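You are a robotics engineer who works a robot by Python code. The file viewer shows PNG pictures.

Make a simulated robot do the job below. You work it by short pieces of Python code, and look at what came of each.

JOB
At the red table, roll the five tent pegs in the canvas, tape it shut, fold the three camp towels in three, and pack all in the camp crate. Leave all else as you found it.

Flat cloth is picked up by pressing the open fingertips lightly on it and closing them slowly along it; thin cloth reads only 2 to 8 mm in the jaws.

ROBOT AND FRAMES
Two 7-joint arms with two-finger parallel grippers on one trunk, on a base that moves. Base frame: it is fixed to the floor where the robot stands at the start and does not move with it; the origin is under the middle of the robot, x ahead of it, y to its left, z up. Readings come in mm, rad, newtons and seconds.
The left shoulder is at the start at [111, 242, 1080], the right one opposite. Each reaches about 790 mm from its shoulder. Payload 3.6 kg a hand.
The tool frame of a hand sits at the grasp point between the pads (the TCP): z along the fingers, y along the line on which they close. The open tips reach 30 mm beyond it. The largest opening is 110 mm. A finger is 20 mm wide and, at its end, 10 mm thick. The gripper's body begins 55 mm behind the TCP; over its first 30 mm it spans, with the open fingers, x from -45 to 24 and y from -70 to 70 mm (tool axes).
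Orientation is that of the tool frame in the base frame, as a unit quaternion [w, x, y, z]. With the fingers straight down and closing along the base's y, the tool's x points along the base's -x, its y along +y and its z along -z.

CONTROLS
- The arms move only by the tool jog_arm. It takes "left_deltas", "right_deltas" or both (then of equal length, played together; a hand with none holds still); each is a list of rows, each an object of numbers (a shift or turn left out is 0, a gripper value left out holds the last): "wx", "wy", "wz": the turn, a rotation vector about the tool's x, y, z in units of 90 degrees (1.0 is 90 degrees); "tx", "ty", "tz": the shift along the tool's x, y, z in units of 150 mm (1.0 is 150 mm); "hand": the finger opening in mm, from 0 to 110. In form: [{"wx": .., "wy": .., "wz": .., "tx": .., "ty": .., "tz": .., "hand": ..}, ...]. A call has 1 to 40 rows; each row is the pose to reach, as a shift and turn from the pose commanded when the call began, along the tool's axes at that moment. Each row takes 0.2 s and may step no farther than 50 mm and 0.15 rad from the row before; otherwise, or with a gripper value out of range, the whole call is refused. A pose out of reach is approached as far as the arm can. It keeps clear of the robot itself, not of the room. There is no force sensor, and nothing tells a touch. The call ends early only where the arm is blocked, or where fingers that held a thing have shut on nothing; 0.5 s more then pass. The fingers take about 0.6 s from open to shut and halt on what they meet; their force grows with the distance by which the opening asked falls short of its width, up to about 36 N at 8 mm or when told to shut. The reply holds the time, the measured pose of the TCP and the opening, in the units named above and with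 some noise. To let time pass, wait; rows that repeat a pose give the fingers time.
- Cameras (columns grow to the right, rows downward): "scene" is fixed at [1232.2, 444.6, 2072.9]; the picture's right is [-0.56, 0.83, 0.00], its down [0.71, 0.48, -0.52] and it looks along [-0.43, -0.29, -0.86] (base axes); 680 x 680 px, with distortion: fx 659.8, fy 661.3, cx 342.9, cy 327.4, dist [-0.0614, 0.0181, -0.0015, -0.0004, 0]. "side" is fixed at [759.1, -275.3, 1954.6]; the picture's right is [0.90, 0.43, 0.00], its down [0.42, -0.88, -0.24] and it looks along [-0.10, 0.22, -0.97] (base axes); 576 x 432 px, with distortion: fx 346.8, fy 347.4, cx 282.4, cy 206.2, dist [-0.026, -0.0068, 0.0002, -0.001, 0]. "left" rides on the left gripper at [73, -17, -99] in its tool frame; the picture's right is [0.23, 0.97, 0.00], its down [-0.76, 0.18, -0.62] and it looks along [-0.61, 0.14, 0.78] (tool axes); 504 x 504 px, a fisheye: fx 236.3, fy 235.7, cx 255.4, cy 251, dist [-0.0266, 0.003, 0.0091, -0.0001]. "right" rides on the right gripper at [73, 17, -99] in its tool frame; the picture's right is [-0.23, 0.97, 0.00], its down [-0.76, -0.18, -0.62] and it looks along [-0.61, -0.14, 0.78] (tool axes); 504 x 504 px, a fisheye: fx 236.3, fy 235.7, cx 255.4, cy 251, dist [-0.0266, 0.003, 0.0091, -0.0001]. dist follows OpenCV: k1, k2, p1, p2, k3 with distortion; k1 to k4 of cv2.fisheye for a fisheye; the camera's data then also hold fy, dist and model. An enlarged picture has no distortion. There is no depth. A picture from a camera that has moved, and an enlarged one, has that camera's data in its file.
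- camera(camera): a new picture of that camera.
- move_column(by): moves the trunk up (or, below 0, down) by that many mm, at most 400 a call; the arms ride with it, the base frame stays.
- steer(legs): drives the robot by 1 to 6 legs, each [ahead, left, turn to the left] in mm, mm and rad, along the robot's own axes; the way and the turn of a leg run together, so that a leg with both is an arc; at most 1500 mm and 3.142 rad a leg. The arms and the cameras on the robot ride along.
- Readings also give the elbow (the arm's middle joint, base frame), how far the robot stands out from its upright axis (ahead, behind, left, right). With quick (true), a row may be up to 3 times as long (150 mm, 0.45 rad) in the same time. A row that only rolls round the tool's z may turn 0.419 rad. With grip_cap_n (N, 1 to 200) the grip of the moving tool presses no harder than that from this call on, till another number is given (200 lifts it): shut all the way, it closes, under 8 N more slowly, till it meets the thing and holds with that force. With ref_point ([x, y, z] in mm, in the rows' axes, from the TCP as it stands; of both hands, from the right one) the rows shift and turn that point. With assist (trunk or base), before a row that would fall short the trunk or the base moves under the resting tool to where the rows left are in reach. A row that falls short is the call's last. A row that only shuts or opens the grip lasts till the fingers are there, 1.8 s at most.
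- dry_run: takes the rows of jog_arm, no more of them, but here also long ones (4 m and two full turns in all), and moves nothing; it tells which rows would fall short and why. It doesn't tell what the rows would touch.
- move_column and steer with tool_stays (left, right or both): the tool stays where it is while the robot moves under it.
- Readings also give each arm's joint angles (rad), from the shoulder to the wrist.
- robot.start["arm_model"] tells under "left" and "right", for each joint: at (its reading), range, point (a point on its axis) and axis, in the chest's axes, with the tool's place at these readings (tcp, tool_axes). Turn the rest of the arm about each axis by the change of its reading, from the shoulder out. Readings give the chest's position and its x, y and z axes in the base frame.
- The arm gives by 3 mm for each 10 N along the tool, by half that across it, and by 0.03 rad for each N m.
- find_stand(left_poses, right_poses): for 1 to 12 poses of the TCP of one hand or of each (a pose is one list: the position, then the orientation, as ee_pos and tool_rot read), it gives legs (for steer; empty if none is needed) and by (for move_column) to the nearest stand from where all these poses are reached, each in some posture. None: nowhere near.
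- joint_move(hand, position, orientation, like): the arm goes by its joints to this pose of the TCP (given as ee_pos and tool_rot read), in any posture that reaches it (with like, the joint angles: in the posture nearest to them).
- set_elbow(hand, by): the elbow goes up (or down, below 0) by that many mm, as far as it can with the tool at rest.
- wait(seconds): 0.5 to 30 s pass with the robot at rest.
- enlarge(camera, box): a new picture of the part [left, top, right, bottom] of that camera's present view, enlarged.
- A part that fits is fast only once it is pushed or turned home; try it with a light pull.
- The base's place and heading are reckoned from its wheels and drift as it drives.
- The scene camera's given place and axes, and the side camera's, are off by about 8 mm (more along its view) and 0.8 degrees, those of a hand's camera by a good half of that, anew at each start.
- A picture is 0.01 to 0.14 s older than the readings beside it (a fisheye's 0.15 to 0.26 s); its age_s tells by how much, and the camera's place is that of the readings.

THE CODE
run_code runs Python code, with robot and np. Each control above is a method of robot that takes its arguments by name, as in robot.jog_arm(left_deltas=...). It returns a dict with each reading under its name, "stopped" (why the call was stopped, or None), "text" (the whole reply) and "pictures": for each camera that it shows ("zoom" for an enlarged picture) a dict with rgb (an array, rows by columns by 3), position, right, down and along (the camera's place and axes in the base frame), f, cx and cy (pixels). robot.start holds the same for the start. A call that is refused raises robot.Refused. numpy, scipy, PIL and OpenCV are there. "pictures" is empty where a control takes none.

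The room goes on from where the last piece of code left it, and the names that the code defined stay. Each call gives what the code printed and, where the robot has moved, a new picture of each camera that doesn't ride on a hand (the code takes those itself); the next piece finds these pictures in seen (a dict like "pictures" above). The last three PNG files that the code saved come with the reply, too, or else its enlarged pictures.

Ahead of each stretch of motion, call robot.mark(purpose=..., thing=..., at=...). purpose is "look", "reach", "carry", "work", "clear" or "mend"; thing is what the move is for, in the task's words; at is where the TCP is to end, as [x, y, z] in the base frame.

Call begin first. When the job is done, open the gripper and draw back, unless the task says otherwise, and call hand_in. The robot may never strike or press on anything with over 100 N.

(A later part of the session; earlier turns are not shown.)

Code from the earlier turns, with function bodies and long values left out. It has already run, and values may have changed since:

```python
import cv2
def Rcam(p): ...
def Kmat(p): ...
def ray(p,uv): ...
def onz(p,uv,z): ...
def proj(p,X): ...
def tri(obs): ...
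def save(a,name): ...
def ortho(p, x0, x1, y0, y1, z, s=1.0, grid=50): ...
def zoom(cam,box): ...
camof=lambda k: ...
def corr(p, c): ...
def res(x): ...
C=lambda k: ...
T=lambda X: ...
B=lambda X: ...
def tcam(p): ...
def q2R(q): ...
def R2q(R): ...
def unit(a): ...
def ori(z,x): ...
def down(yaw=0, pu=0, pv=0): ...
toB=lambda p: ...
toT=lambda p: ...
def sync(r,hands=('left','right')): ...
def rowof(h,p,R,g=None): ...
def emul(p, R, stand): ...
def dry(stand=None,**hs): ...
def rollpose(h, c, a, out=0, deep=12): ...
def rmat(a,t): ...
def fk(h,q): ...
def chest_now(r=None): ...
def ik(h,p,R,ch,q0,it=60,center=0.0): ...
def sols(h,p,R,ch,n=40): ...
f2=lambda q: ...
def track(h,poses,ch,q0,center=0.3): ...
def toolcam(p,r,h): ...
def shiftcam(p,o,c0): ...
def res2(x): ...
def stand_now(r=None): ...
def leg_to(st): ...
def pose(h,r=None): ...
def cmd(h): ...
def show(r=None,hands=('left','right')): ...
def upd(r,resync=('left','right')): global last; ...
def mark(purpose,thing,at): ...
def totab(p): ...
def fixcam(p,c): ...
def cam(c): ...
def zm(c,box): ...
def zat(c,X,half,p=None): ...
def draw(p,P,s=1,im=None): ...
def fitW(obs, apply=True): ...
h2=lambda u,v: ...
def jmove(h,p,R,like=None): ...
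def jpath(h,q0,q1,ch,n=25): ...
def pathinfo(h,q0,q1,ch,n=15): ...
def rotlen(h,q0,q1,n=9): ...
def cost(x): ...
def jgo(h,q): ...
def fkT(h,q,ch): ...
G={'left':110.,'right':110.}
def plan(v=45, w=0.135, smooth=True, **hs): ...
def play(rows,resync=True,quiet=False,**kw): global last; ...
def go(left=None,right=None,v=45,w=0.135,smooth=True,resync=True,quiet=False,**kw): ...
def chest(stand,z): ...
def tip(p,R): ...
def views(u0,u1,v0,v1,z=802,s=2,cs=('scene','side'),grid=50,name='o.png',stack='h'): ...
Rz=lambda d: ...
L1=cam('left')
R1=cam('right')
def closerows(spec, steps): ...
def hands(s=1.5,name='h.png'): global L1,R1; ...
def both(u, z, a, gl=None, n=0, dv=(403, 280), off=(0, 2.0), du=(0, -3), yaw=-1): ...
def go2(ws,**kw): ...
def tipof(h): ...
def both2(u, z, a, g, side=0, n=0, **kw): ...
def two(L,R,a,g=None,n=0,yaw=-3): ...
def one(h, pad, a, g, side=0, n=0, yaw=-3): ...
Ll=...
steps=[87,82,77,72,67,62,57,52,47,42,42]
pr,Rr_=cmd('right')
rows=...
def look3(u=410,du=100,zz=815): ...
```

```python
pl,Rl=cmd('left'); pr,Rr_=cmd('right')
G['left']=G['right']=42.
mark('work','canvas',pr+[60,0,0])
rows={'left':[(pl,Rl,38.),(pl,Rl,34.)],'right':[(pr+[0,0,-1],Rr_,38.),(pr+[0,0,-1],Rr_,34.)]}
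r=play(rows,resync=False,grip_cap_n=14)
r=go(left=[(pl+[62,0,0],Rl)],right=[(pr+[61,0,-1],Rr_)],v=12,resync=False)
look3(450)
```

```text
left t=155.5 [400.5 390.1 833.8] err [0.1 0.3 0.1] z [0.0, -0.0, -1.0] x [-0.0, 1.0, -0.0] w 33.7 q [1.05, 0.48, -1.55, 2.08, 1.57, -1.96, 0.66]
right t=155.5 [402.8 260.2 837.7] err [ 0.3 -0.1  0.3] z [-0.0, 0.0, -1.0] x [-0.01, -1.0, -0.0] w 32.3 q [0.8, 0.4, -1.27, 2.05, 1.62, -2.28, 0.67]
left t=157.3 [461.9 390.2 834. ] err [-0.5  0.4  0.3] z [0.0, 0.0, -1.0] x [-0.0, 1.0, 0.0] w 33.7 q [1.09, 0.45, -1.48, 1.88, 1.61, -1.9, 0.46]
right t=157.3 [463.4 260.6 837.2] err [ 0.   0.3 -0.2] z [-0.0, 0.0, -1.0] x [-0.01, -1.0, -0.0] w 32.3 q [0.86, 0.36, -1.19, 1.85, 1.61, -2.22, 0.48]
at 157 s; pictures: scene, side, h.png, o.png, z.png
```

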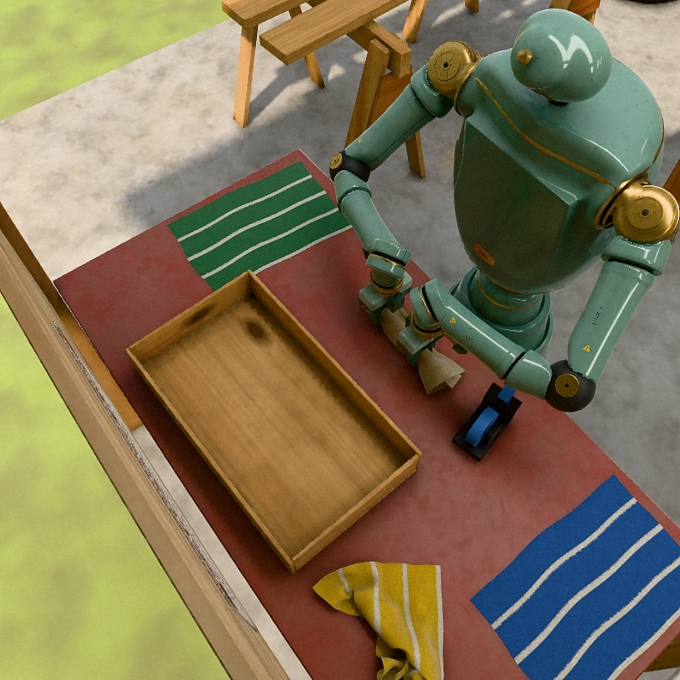

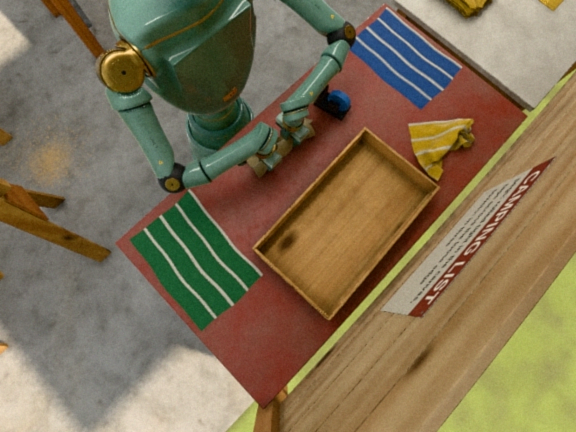

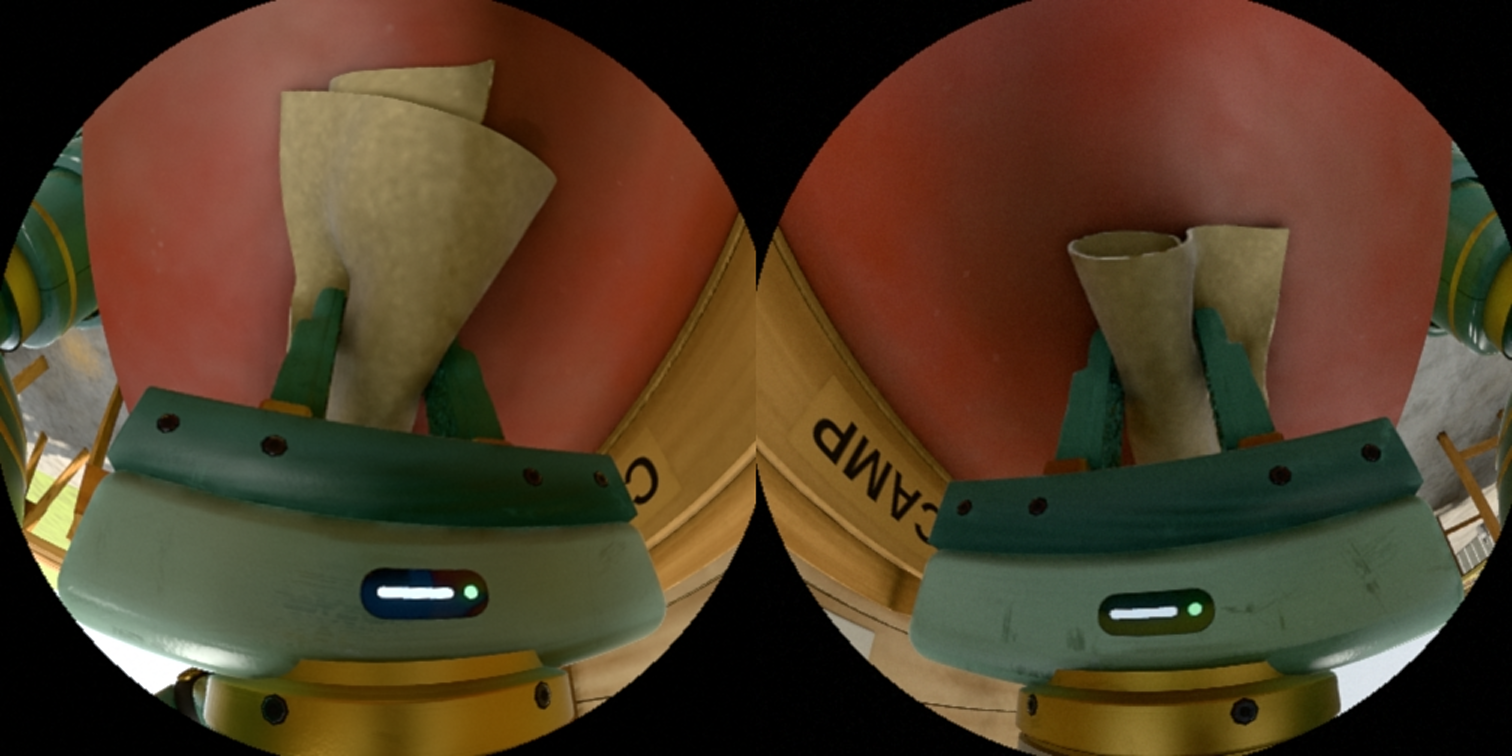

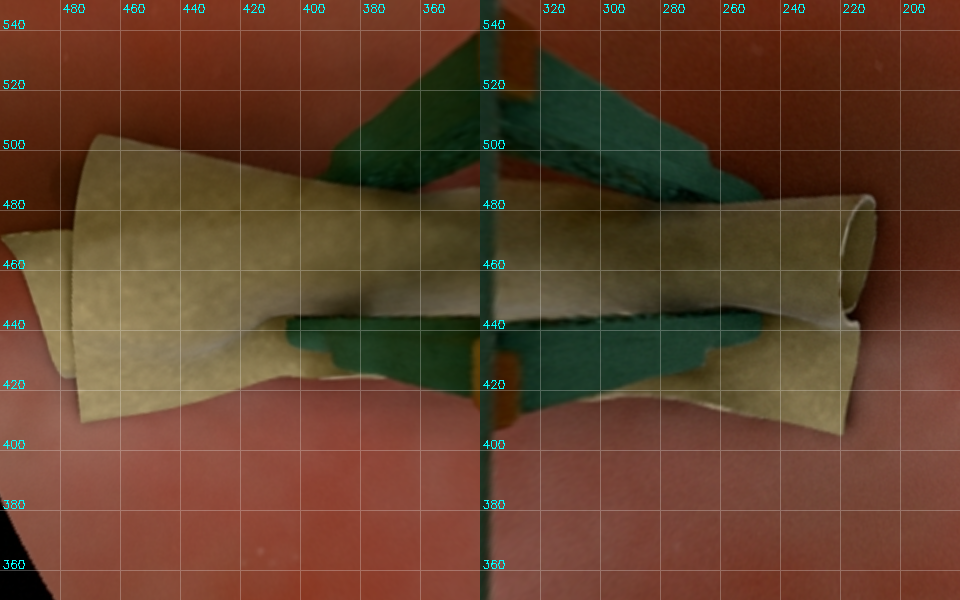

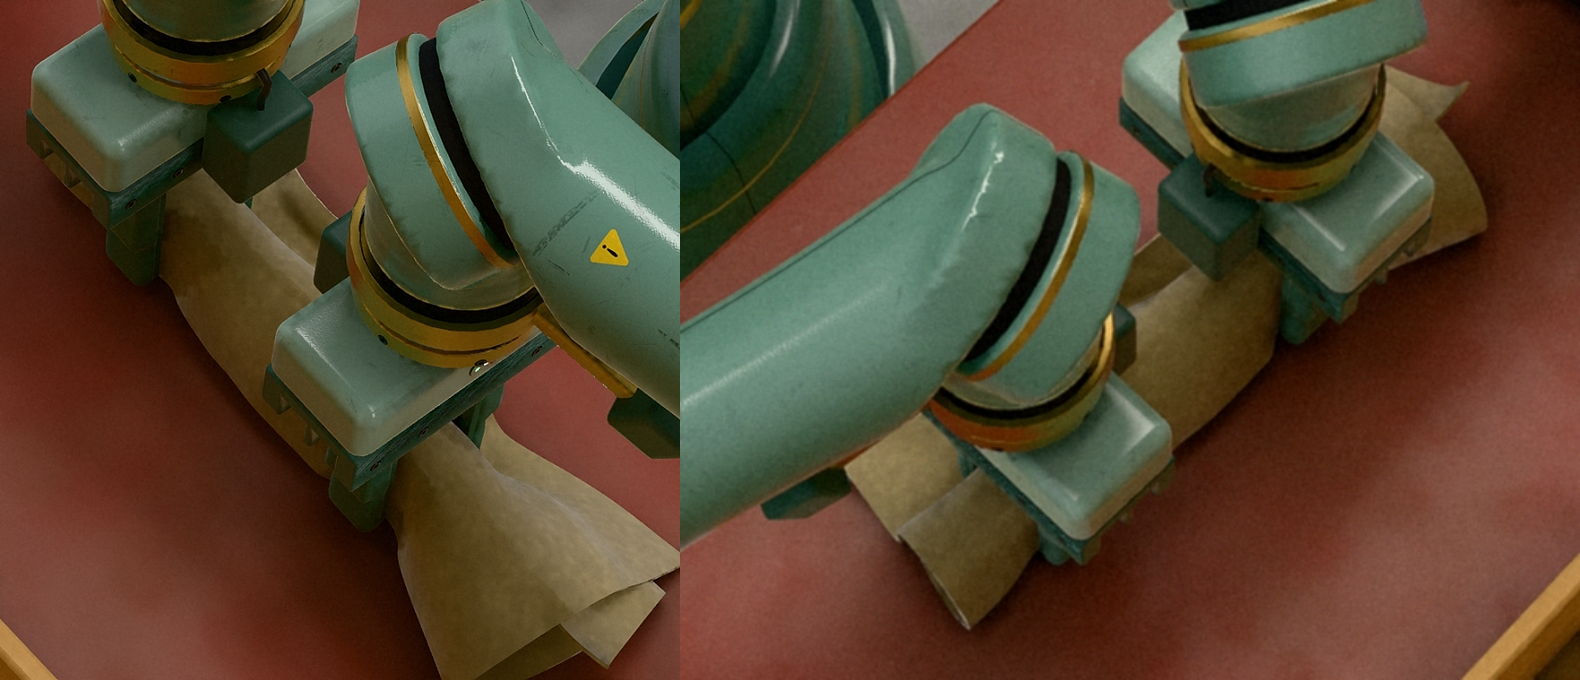

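```python
mark('work','canvas',(445,260,834))
r=go(left=[(None,None,28,1),(None,None,22,1),(None,None,22,1)],right=[one('right',(445.5,260,805),4,38,-1,1,yaw=0),one('right',(445,260,802.5),7,38,-1,2,yaw=0)],smooth=False,resync=False,grip_cap_n=16)
```

```text
left t=158.4 [462.5 390.1 834.3] err [0.1 0.3 0.6] z [0.0, -0.0, -1.0] x [-0.0, 1.0, -0.0] w 28.4 q [1.1, 0.45, -1.47, 1.88, 1.62, -1.9, 0.45]
right t=158.4 [460.3 259.9 836.1] err [ 0.1 -0.1  1.5] z [0.12, -0.0, -0.99] x [0.0, -1.0, 0.0] w 37.6 q [0.81, 0.37, -1.2, 1.94, 1.45, -2.21, 0.49]
at 158 s; pictures: scene, side
```

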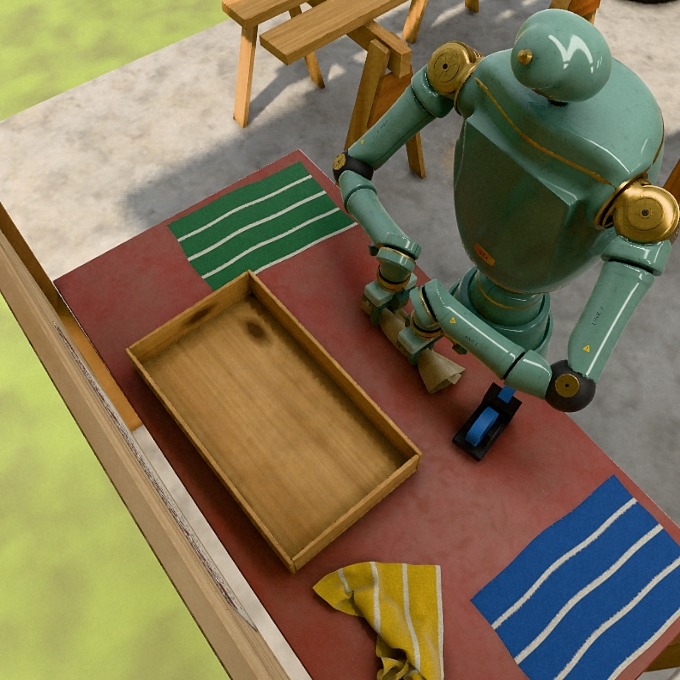

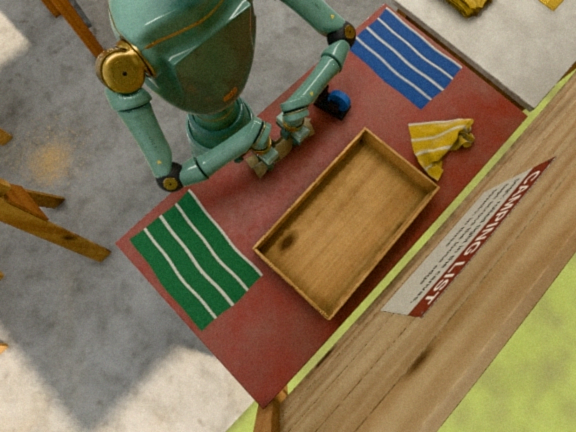

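```python
rows={'right':[one('right',(445-d,260,802.5),7,38.+d,-1,yaw=0)[:3] for d in (5,10,15,20,25,30)]}
r=play(rows,resync=False)
look3(450)
```

```text
right t=159.9 [446.  260.1 837.9] err [0.9 0.1 1.5] z [0.12, -0.0, -0.99] x [-0.01, -1.0, -0.0] w 68.3 q [0.8, 0.38, -1.22, 1.99, 1.47, -2.24, 0.55]
at 160 s; pictures: scene, side, h.png, o.png, z.png
```

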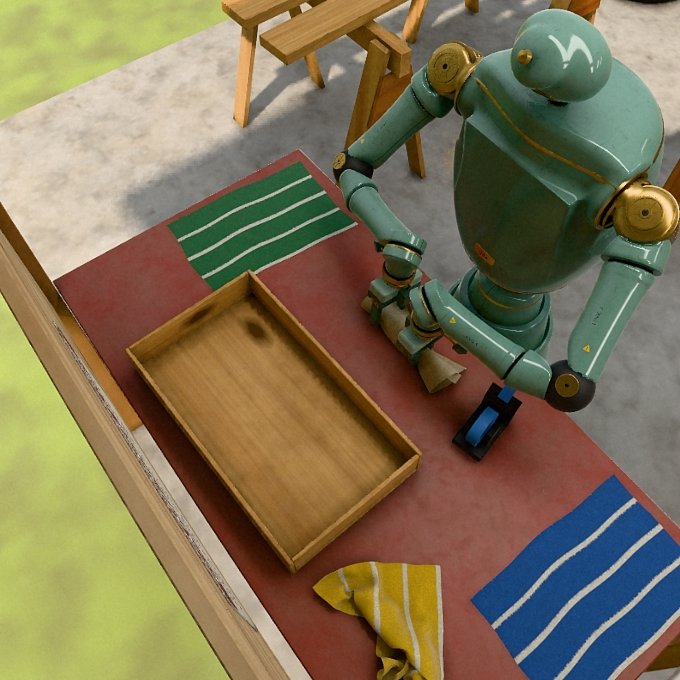

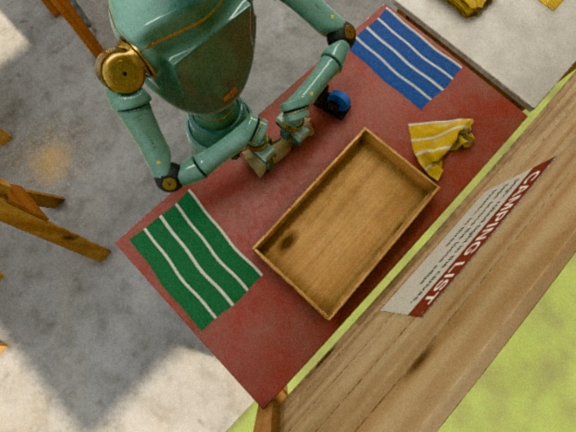

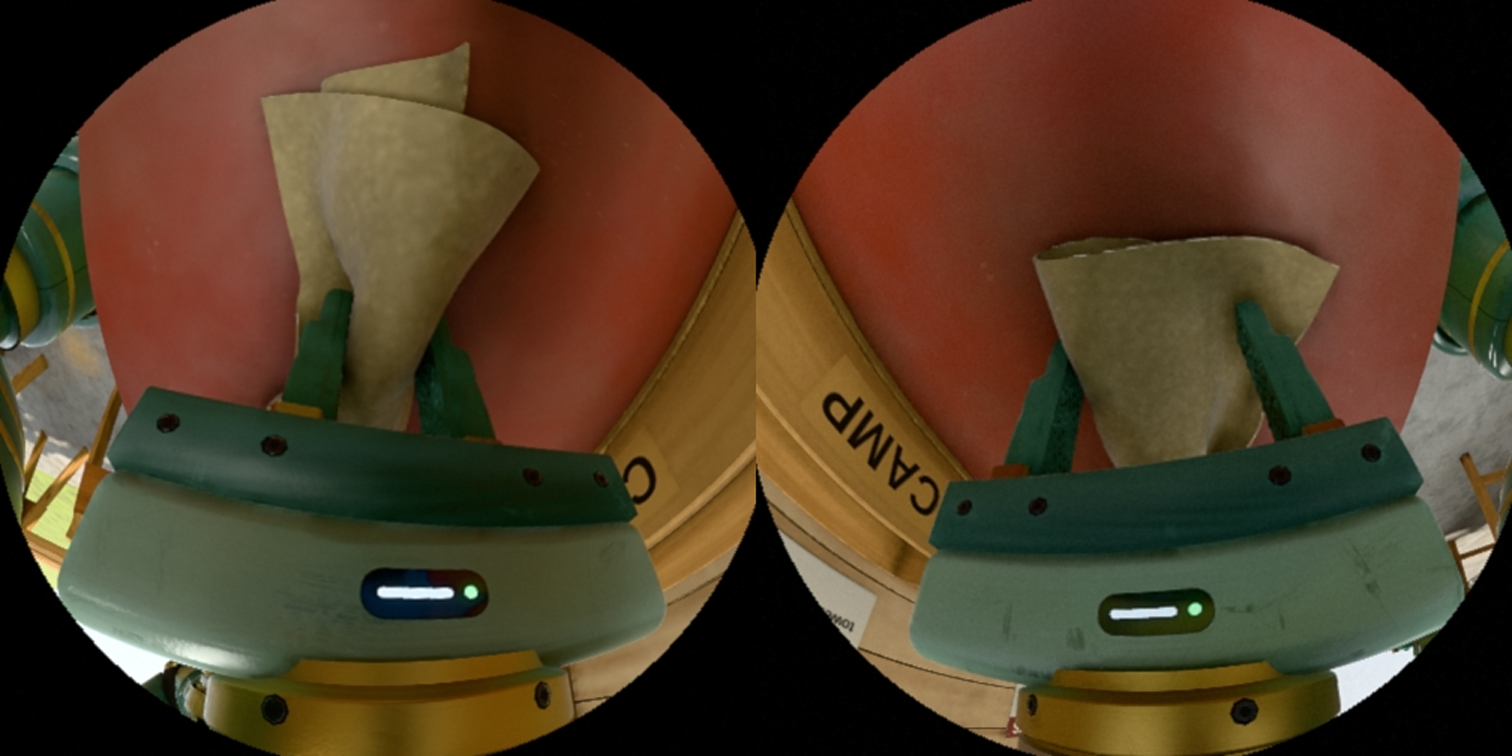

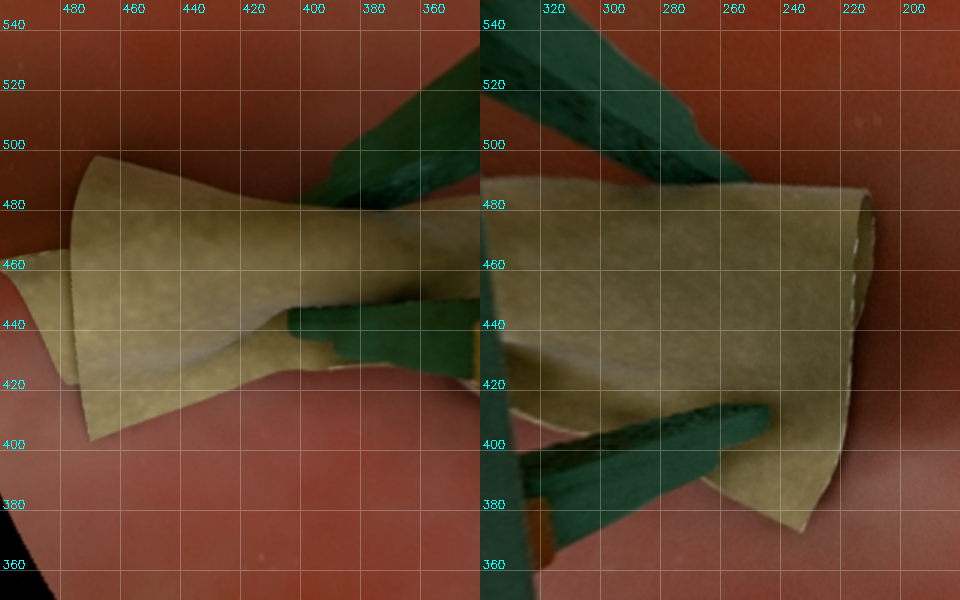

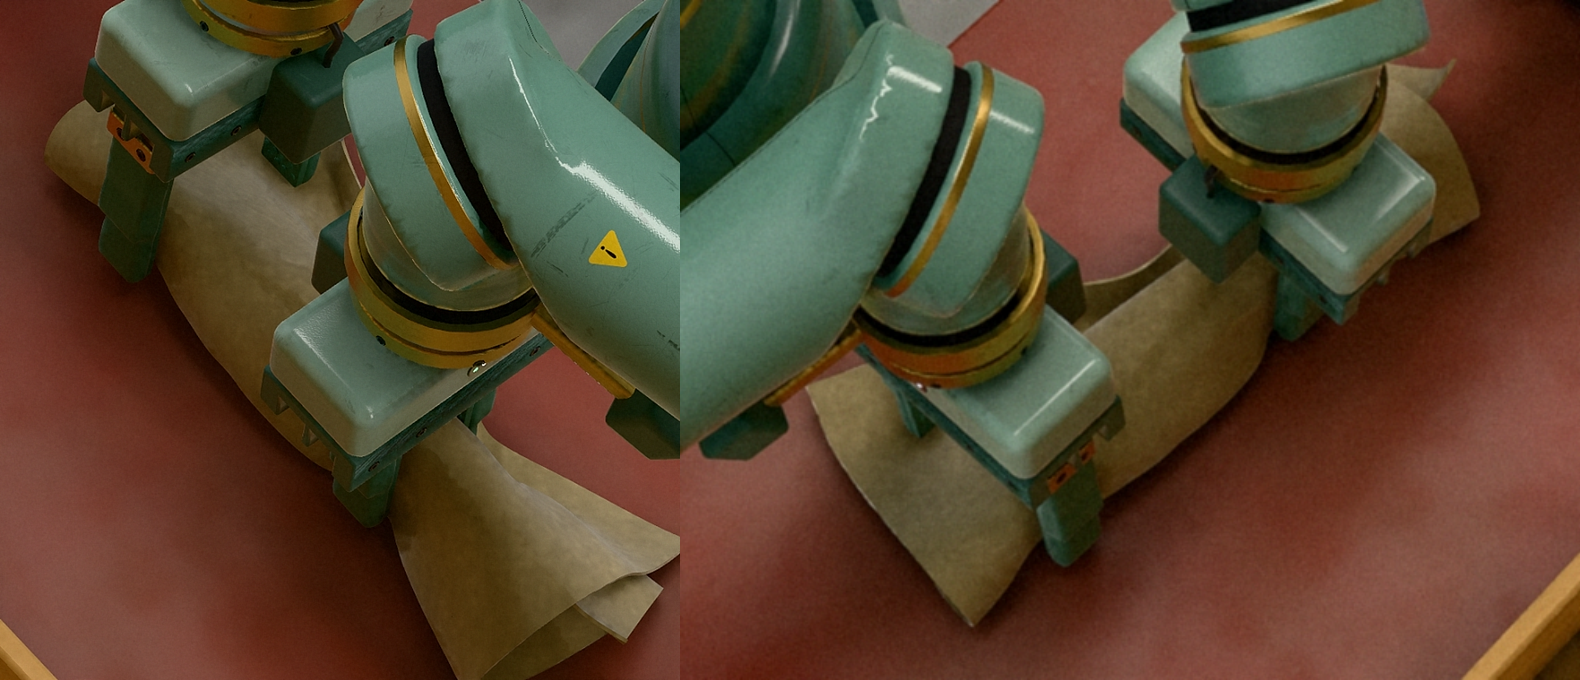

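```python
rows={'right':[one('right',(445-d,260,802.5),7,38.+d,-1,yaw=0)[:3] for d in (34,38,42,46)]}
r=play(rows,resync=False)
look3(450)
```

```text
right t=161.2 [437.6 260.  839.1] err [ 0.6 -0.   1.7] z [0.13, -0.0, -0.99] x [-0.0, -1.0, -0.0] w 83.2 q [0.8, 0.39, -1.23, 2.02, 1.46, -2.25, 0.58]
at 161 s; pictures: scene, side, h.png, o.png, z.png
```

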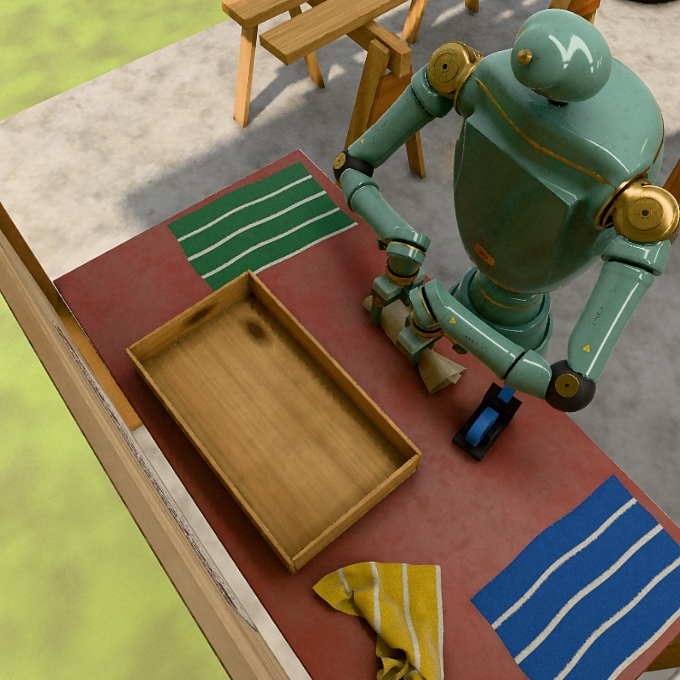

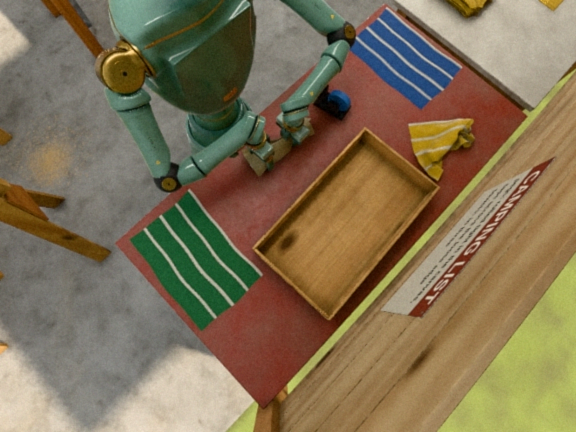

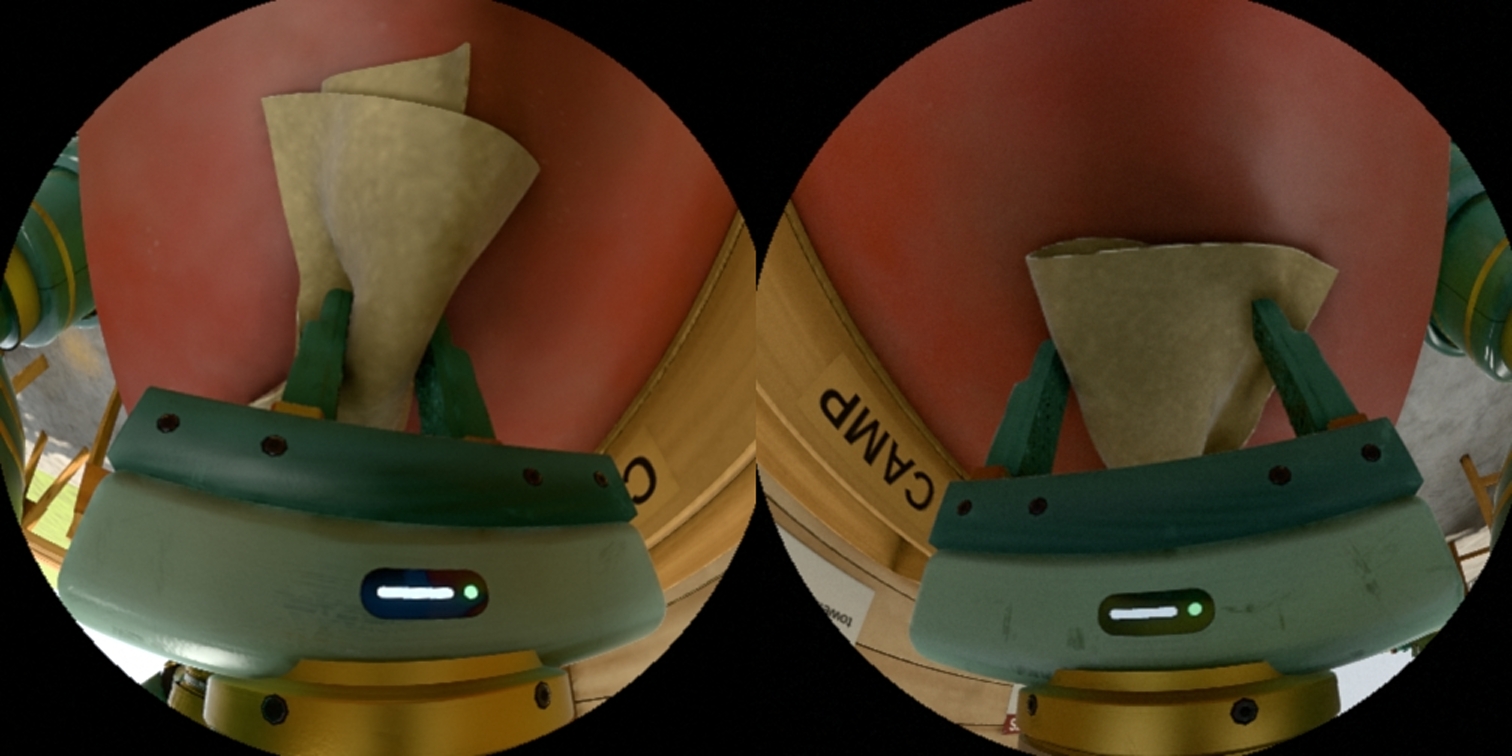

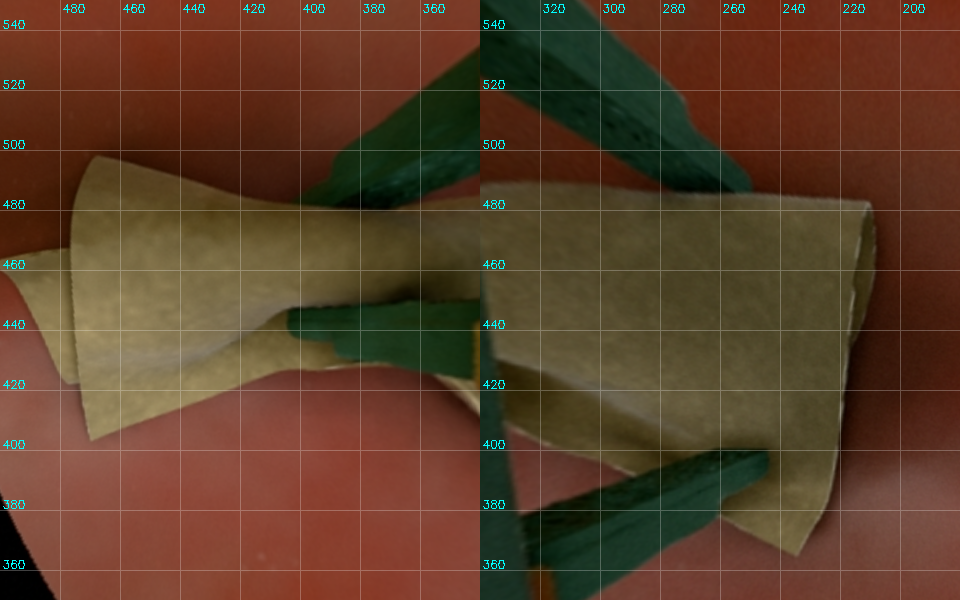

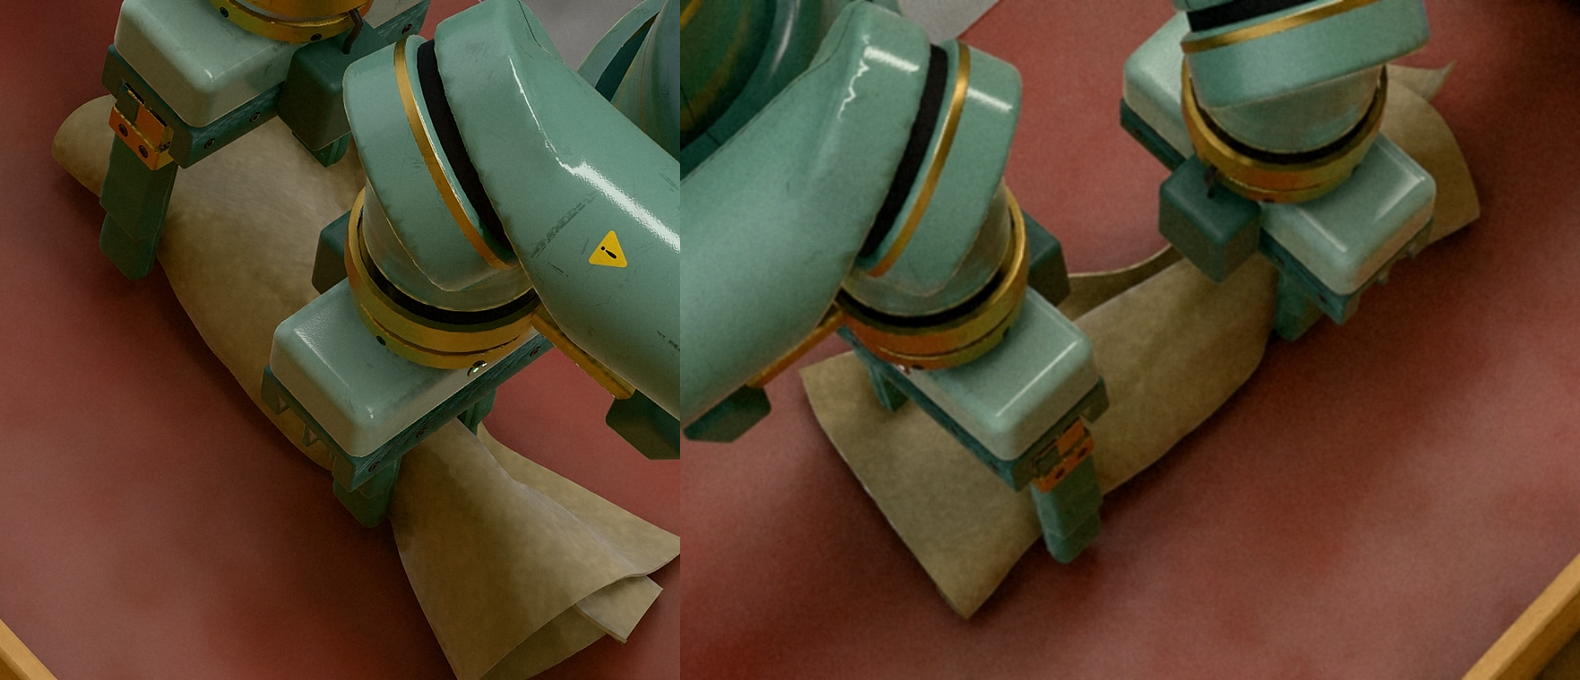

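```python
show()
```

```text
left t=161.2 [462.4 389.8 834.3] err [-0.  -0.   0.6] z [-0.0, -0.0, -1.0] x [-0.0, 1.0, -0.0] w 28.1 q [1.1, 0.45, -1.47, 1.88, 1.62, -1.9, 0.46]
right t=161.2 [437.6 260.  839.1] err [ 0.6 -0.   1.7] z [0.13, -0.0, -0.99] x [-0.0, -1.0, -0.0] w 83.2 q [0.8, 0.39, -1.23, 2.02, 1.46, -2.25, 0.58]
at 161 s; pictures: none, as the robot has not moved
```

```python
look3(430,110,815)
```

```text
at 161 s; pictures: h.png, o.png, z.png
```

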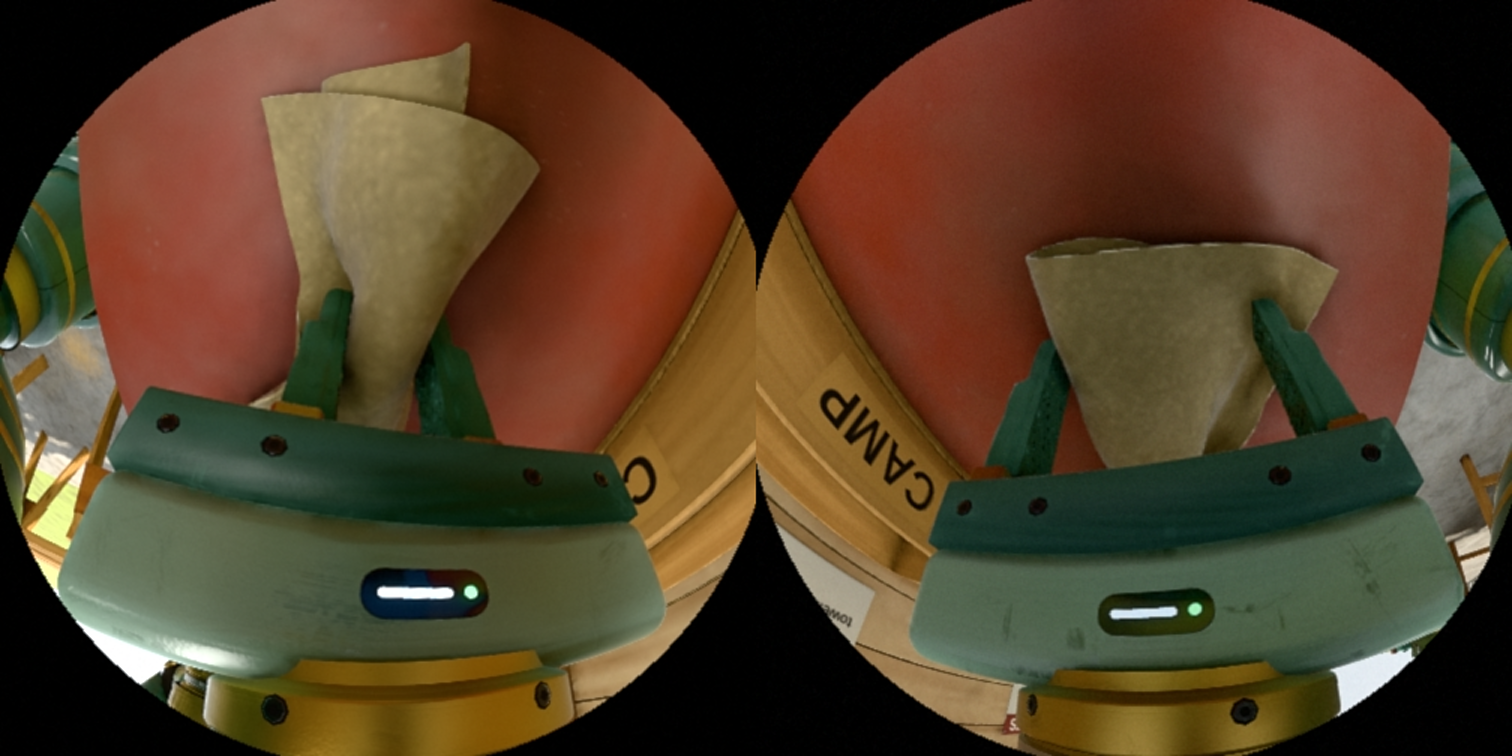

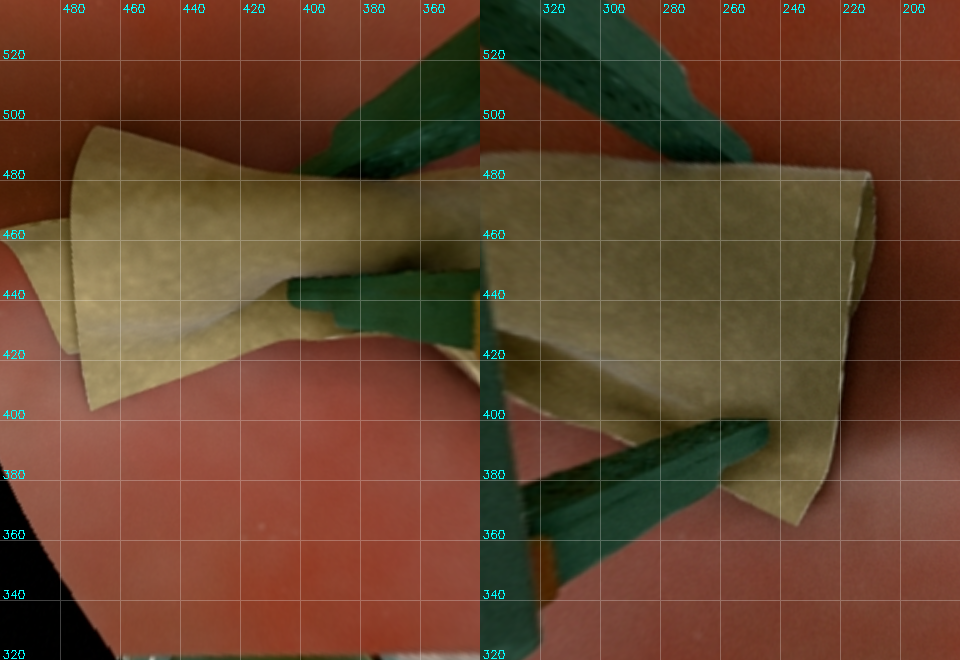

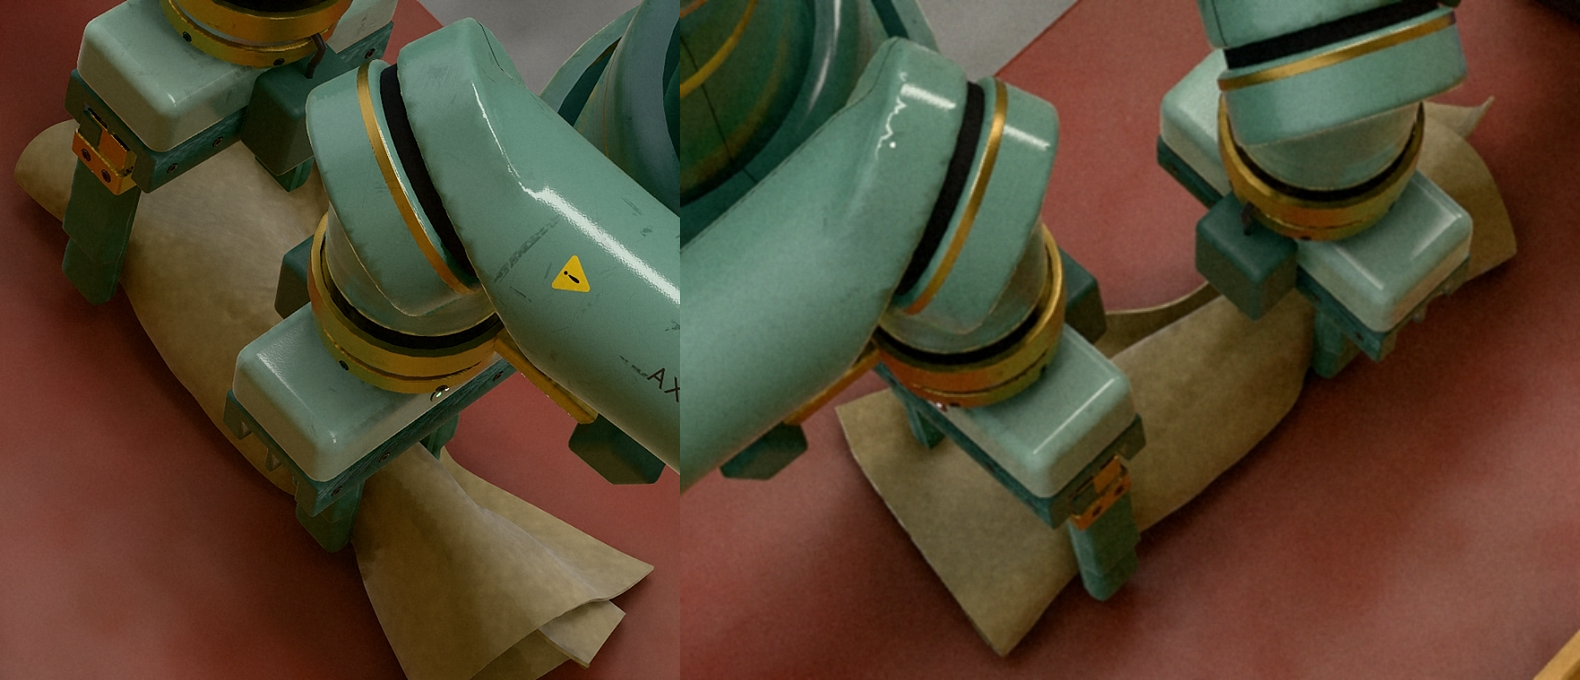

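```python
mark('work','canvas roll: hold the tightened right side',[463,278,837])
r=go(right=[one('right',(446,263,809),2,84,0,1,yaw=0),one('right',(449,278,807.5),0,80,0,2,yaw=0),one('right',(461,278,807.5),0,44,0,4,yaw=0),one('right',(463,278,807.5),0,22,0,4,yaw=0),one('right',(463,278,807.5),0,22,0,1,yaw=0)],grip_cap_n=16,resync=False)
look3(430,110,815)
```

```text
right t=165.4 [462.9 278.3 837.5] err [-0.1  0.3 -0. ] z [-0.01, -0.0, -1.0] x [-0.0, -1.0, 0.0] w 26.1 q [0.87, 0.3, -1.2, 1.82, 1.61, -2.24, 0.5]
at 166 s; pictures: scene, side, h.png, o.png, z.png
```

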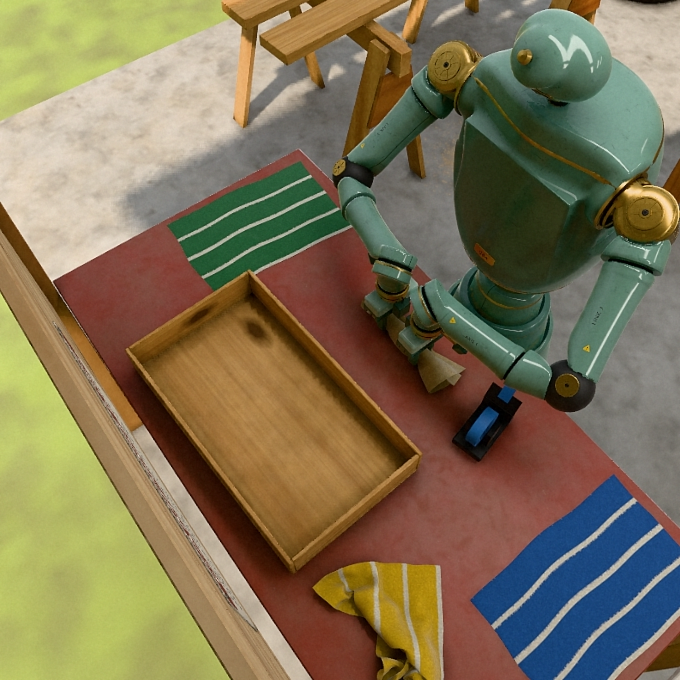

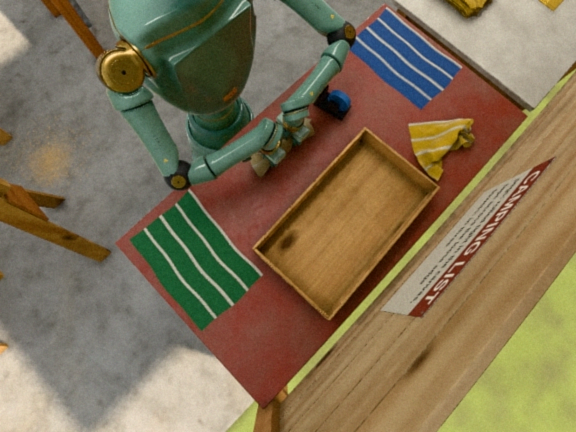

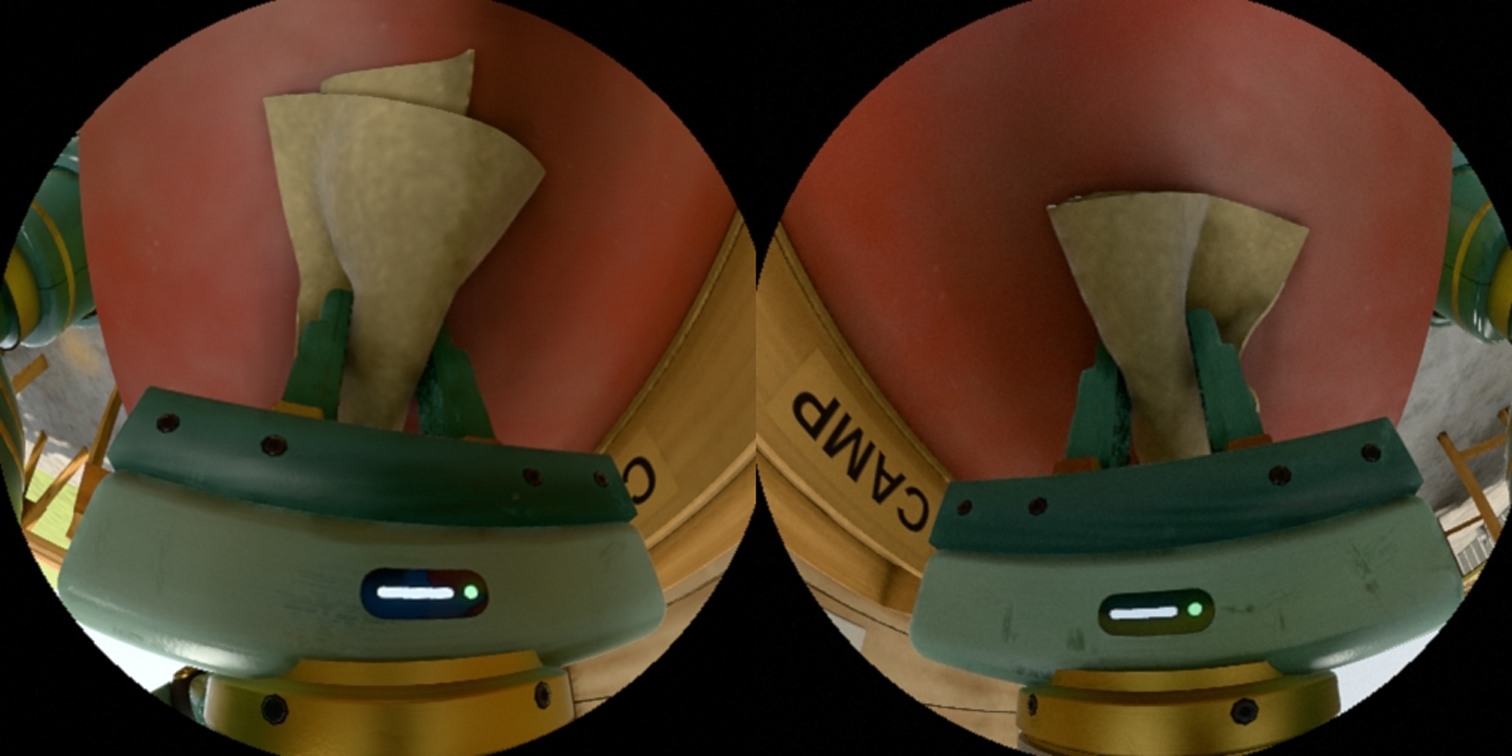

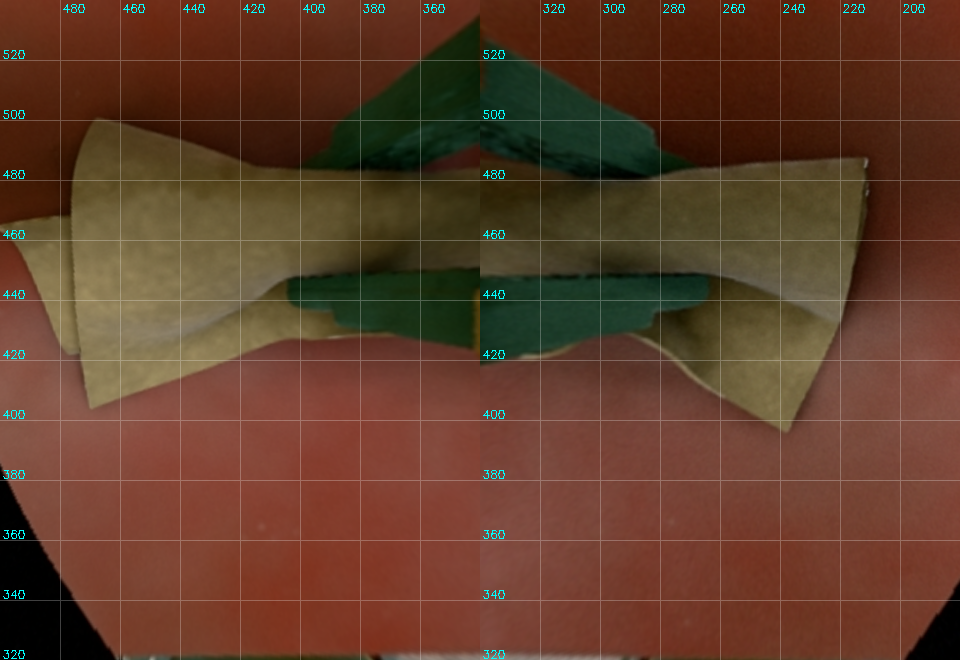

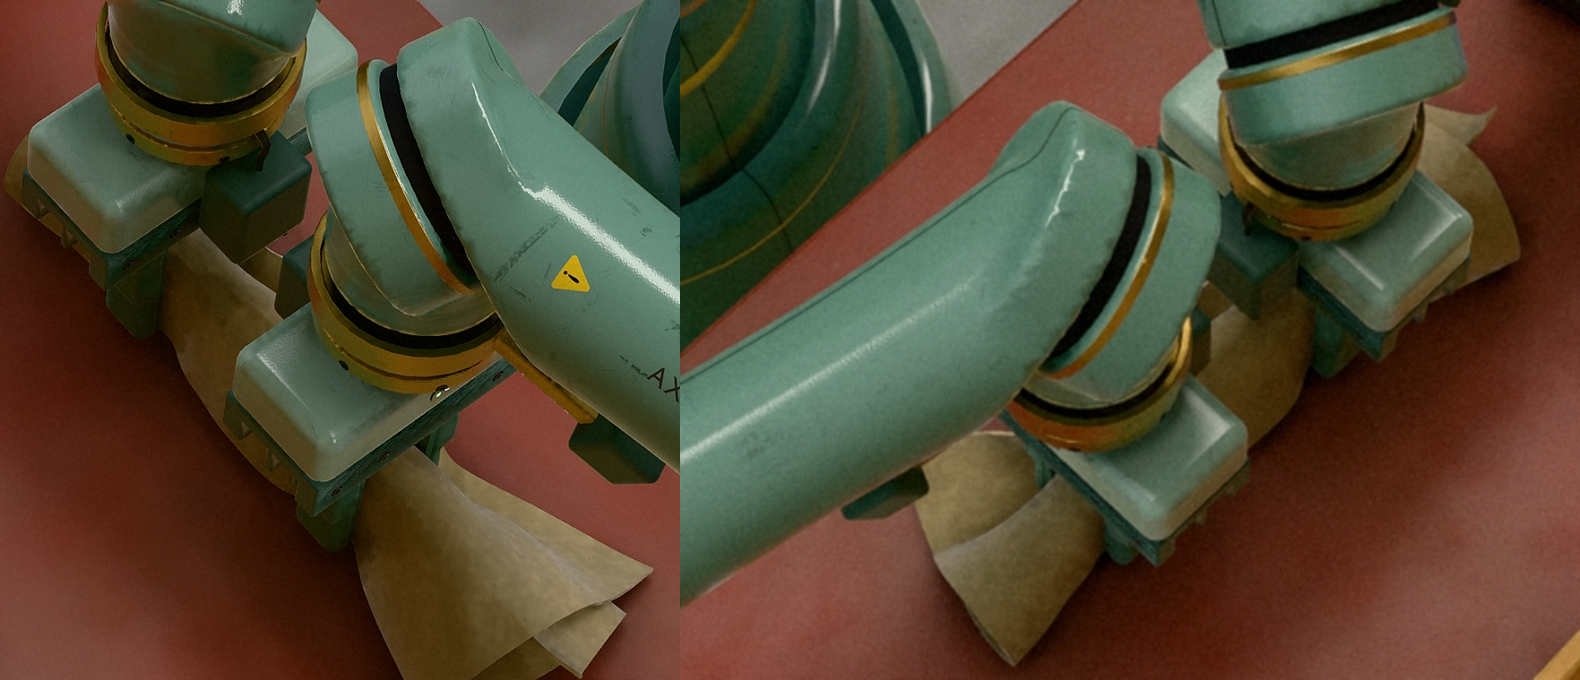

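```python
a=zm('right',[170,100,390,320])['rgb']; b=zm('left',[150,20,400,270])['rgb']
save(np.hstack([b,a]),'h.png')
a=zat('scene',(455,300,815),35)['rgb']; b=zat('scene',(455,450,815),35)['rgb']
save(np.hstack([a,b]),'z.png')
a=zat('side',(450,260,815),28)['rgb']; b=zat('side',(450,380,815),28)['rgb']
save(np.hstack([a,b]),'o.png')
```

```text
at 166 s; pictures: h.png, z.png, o.png
```

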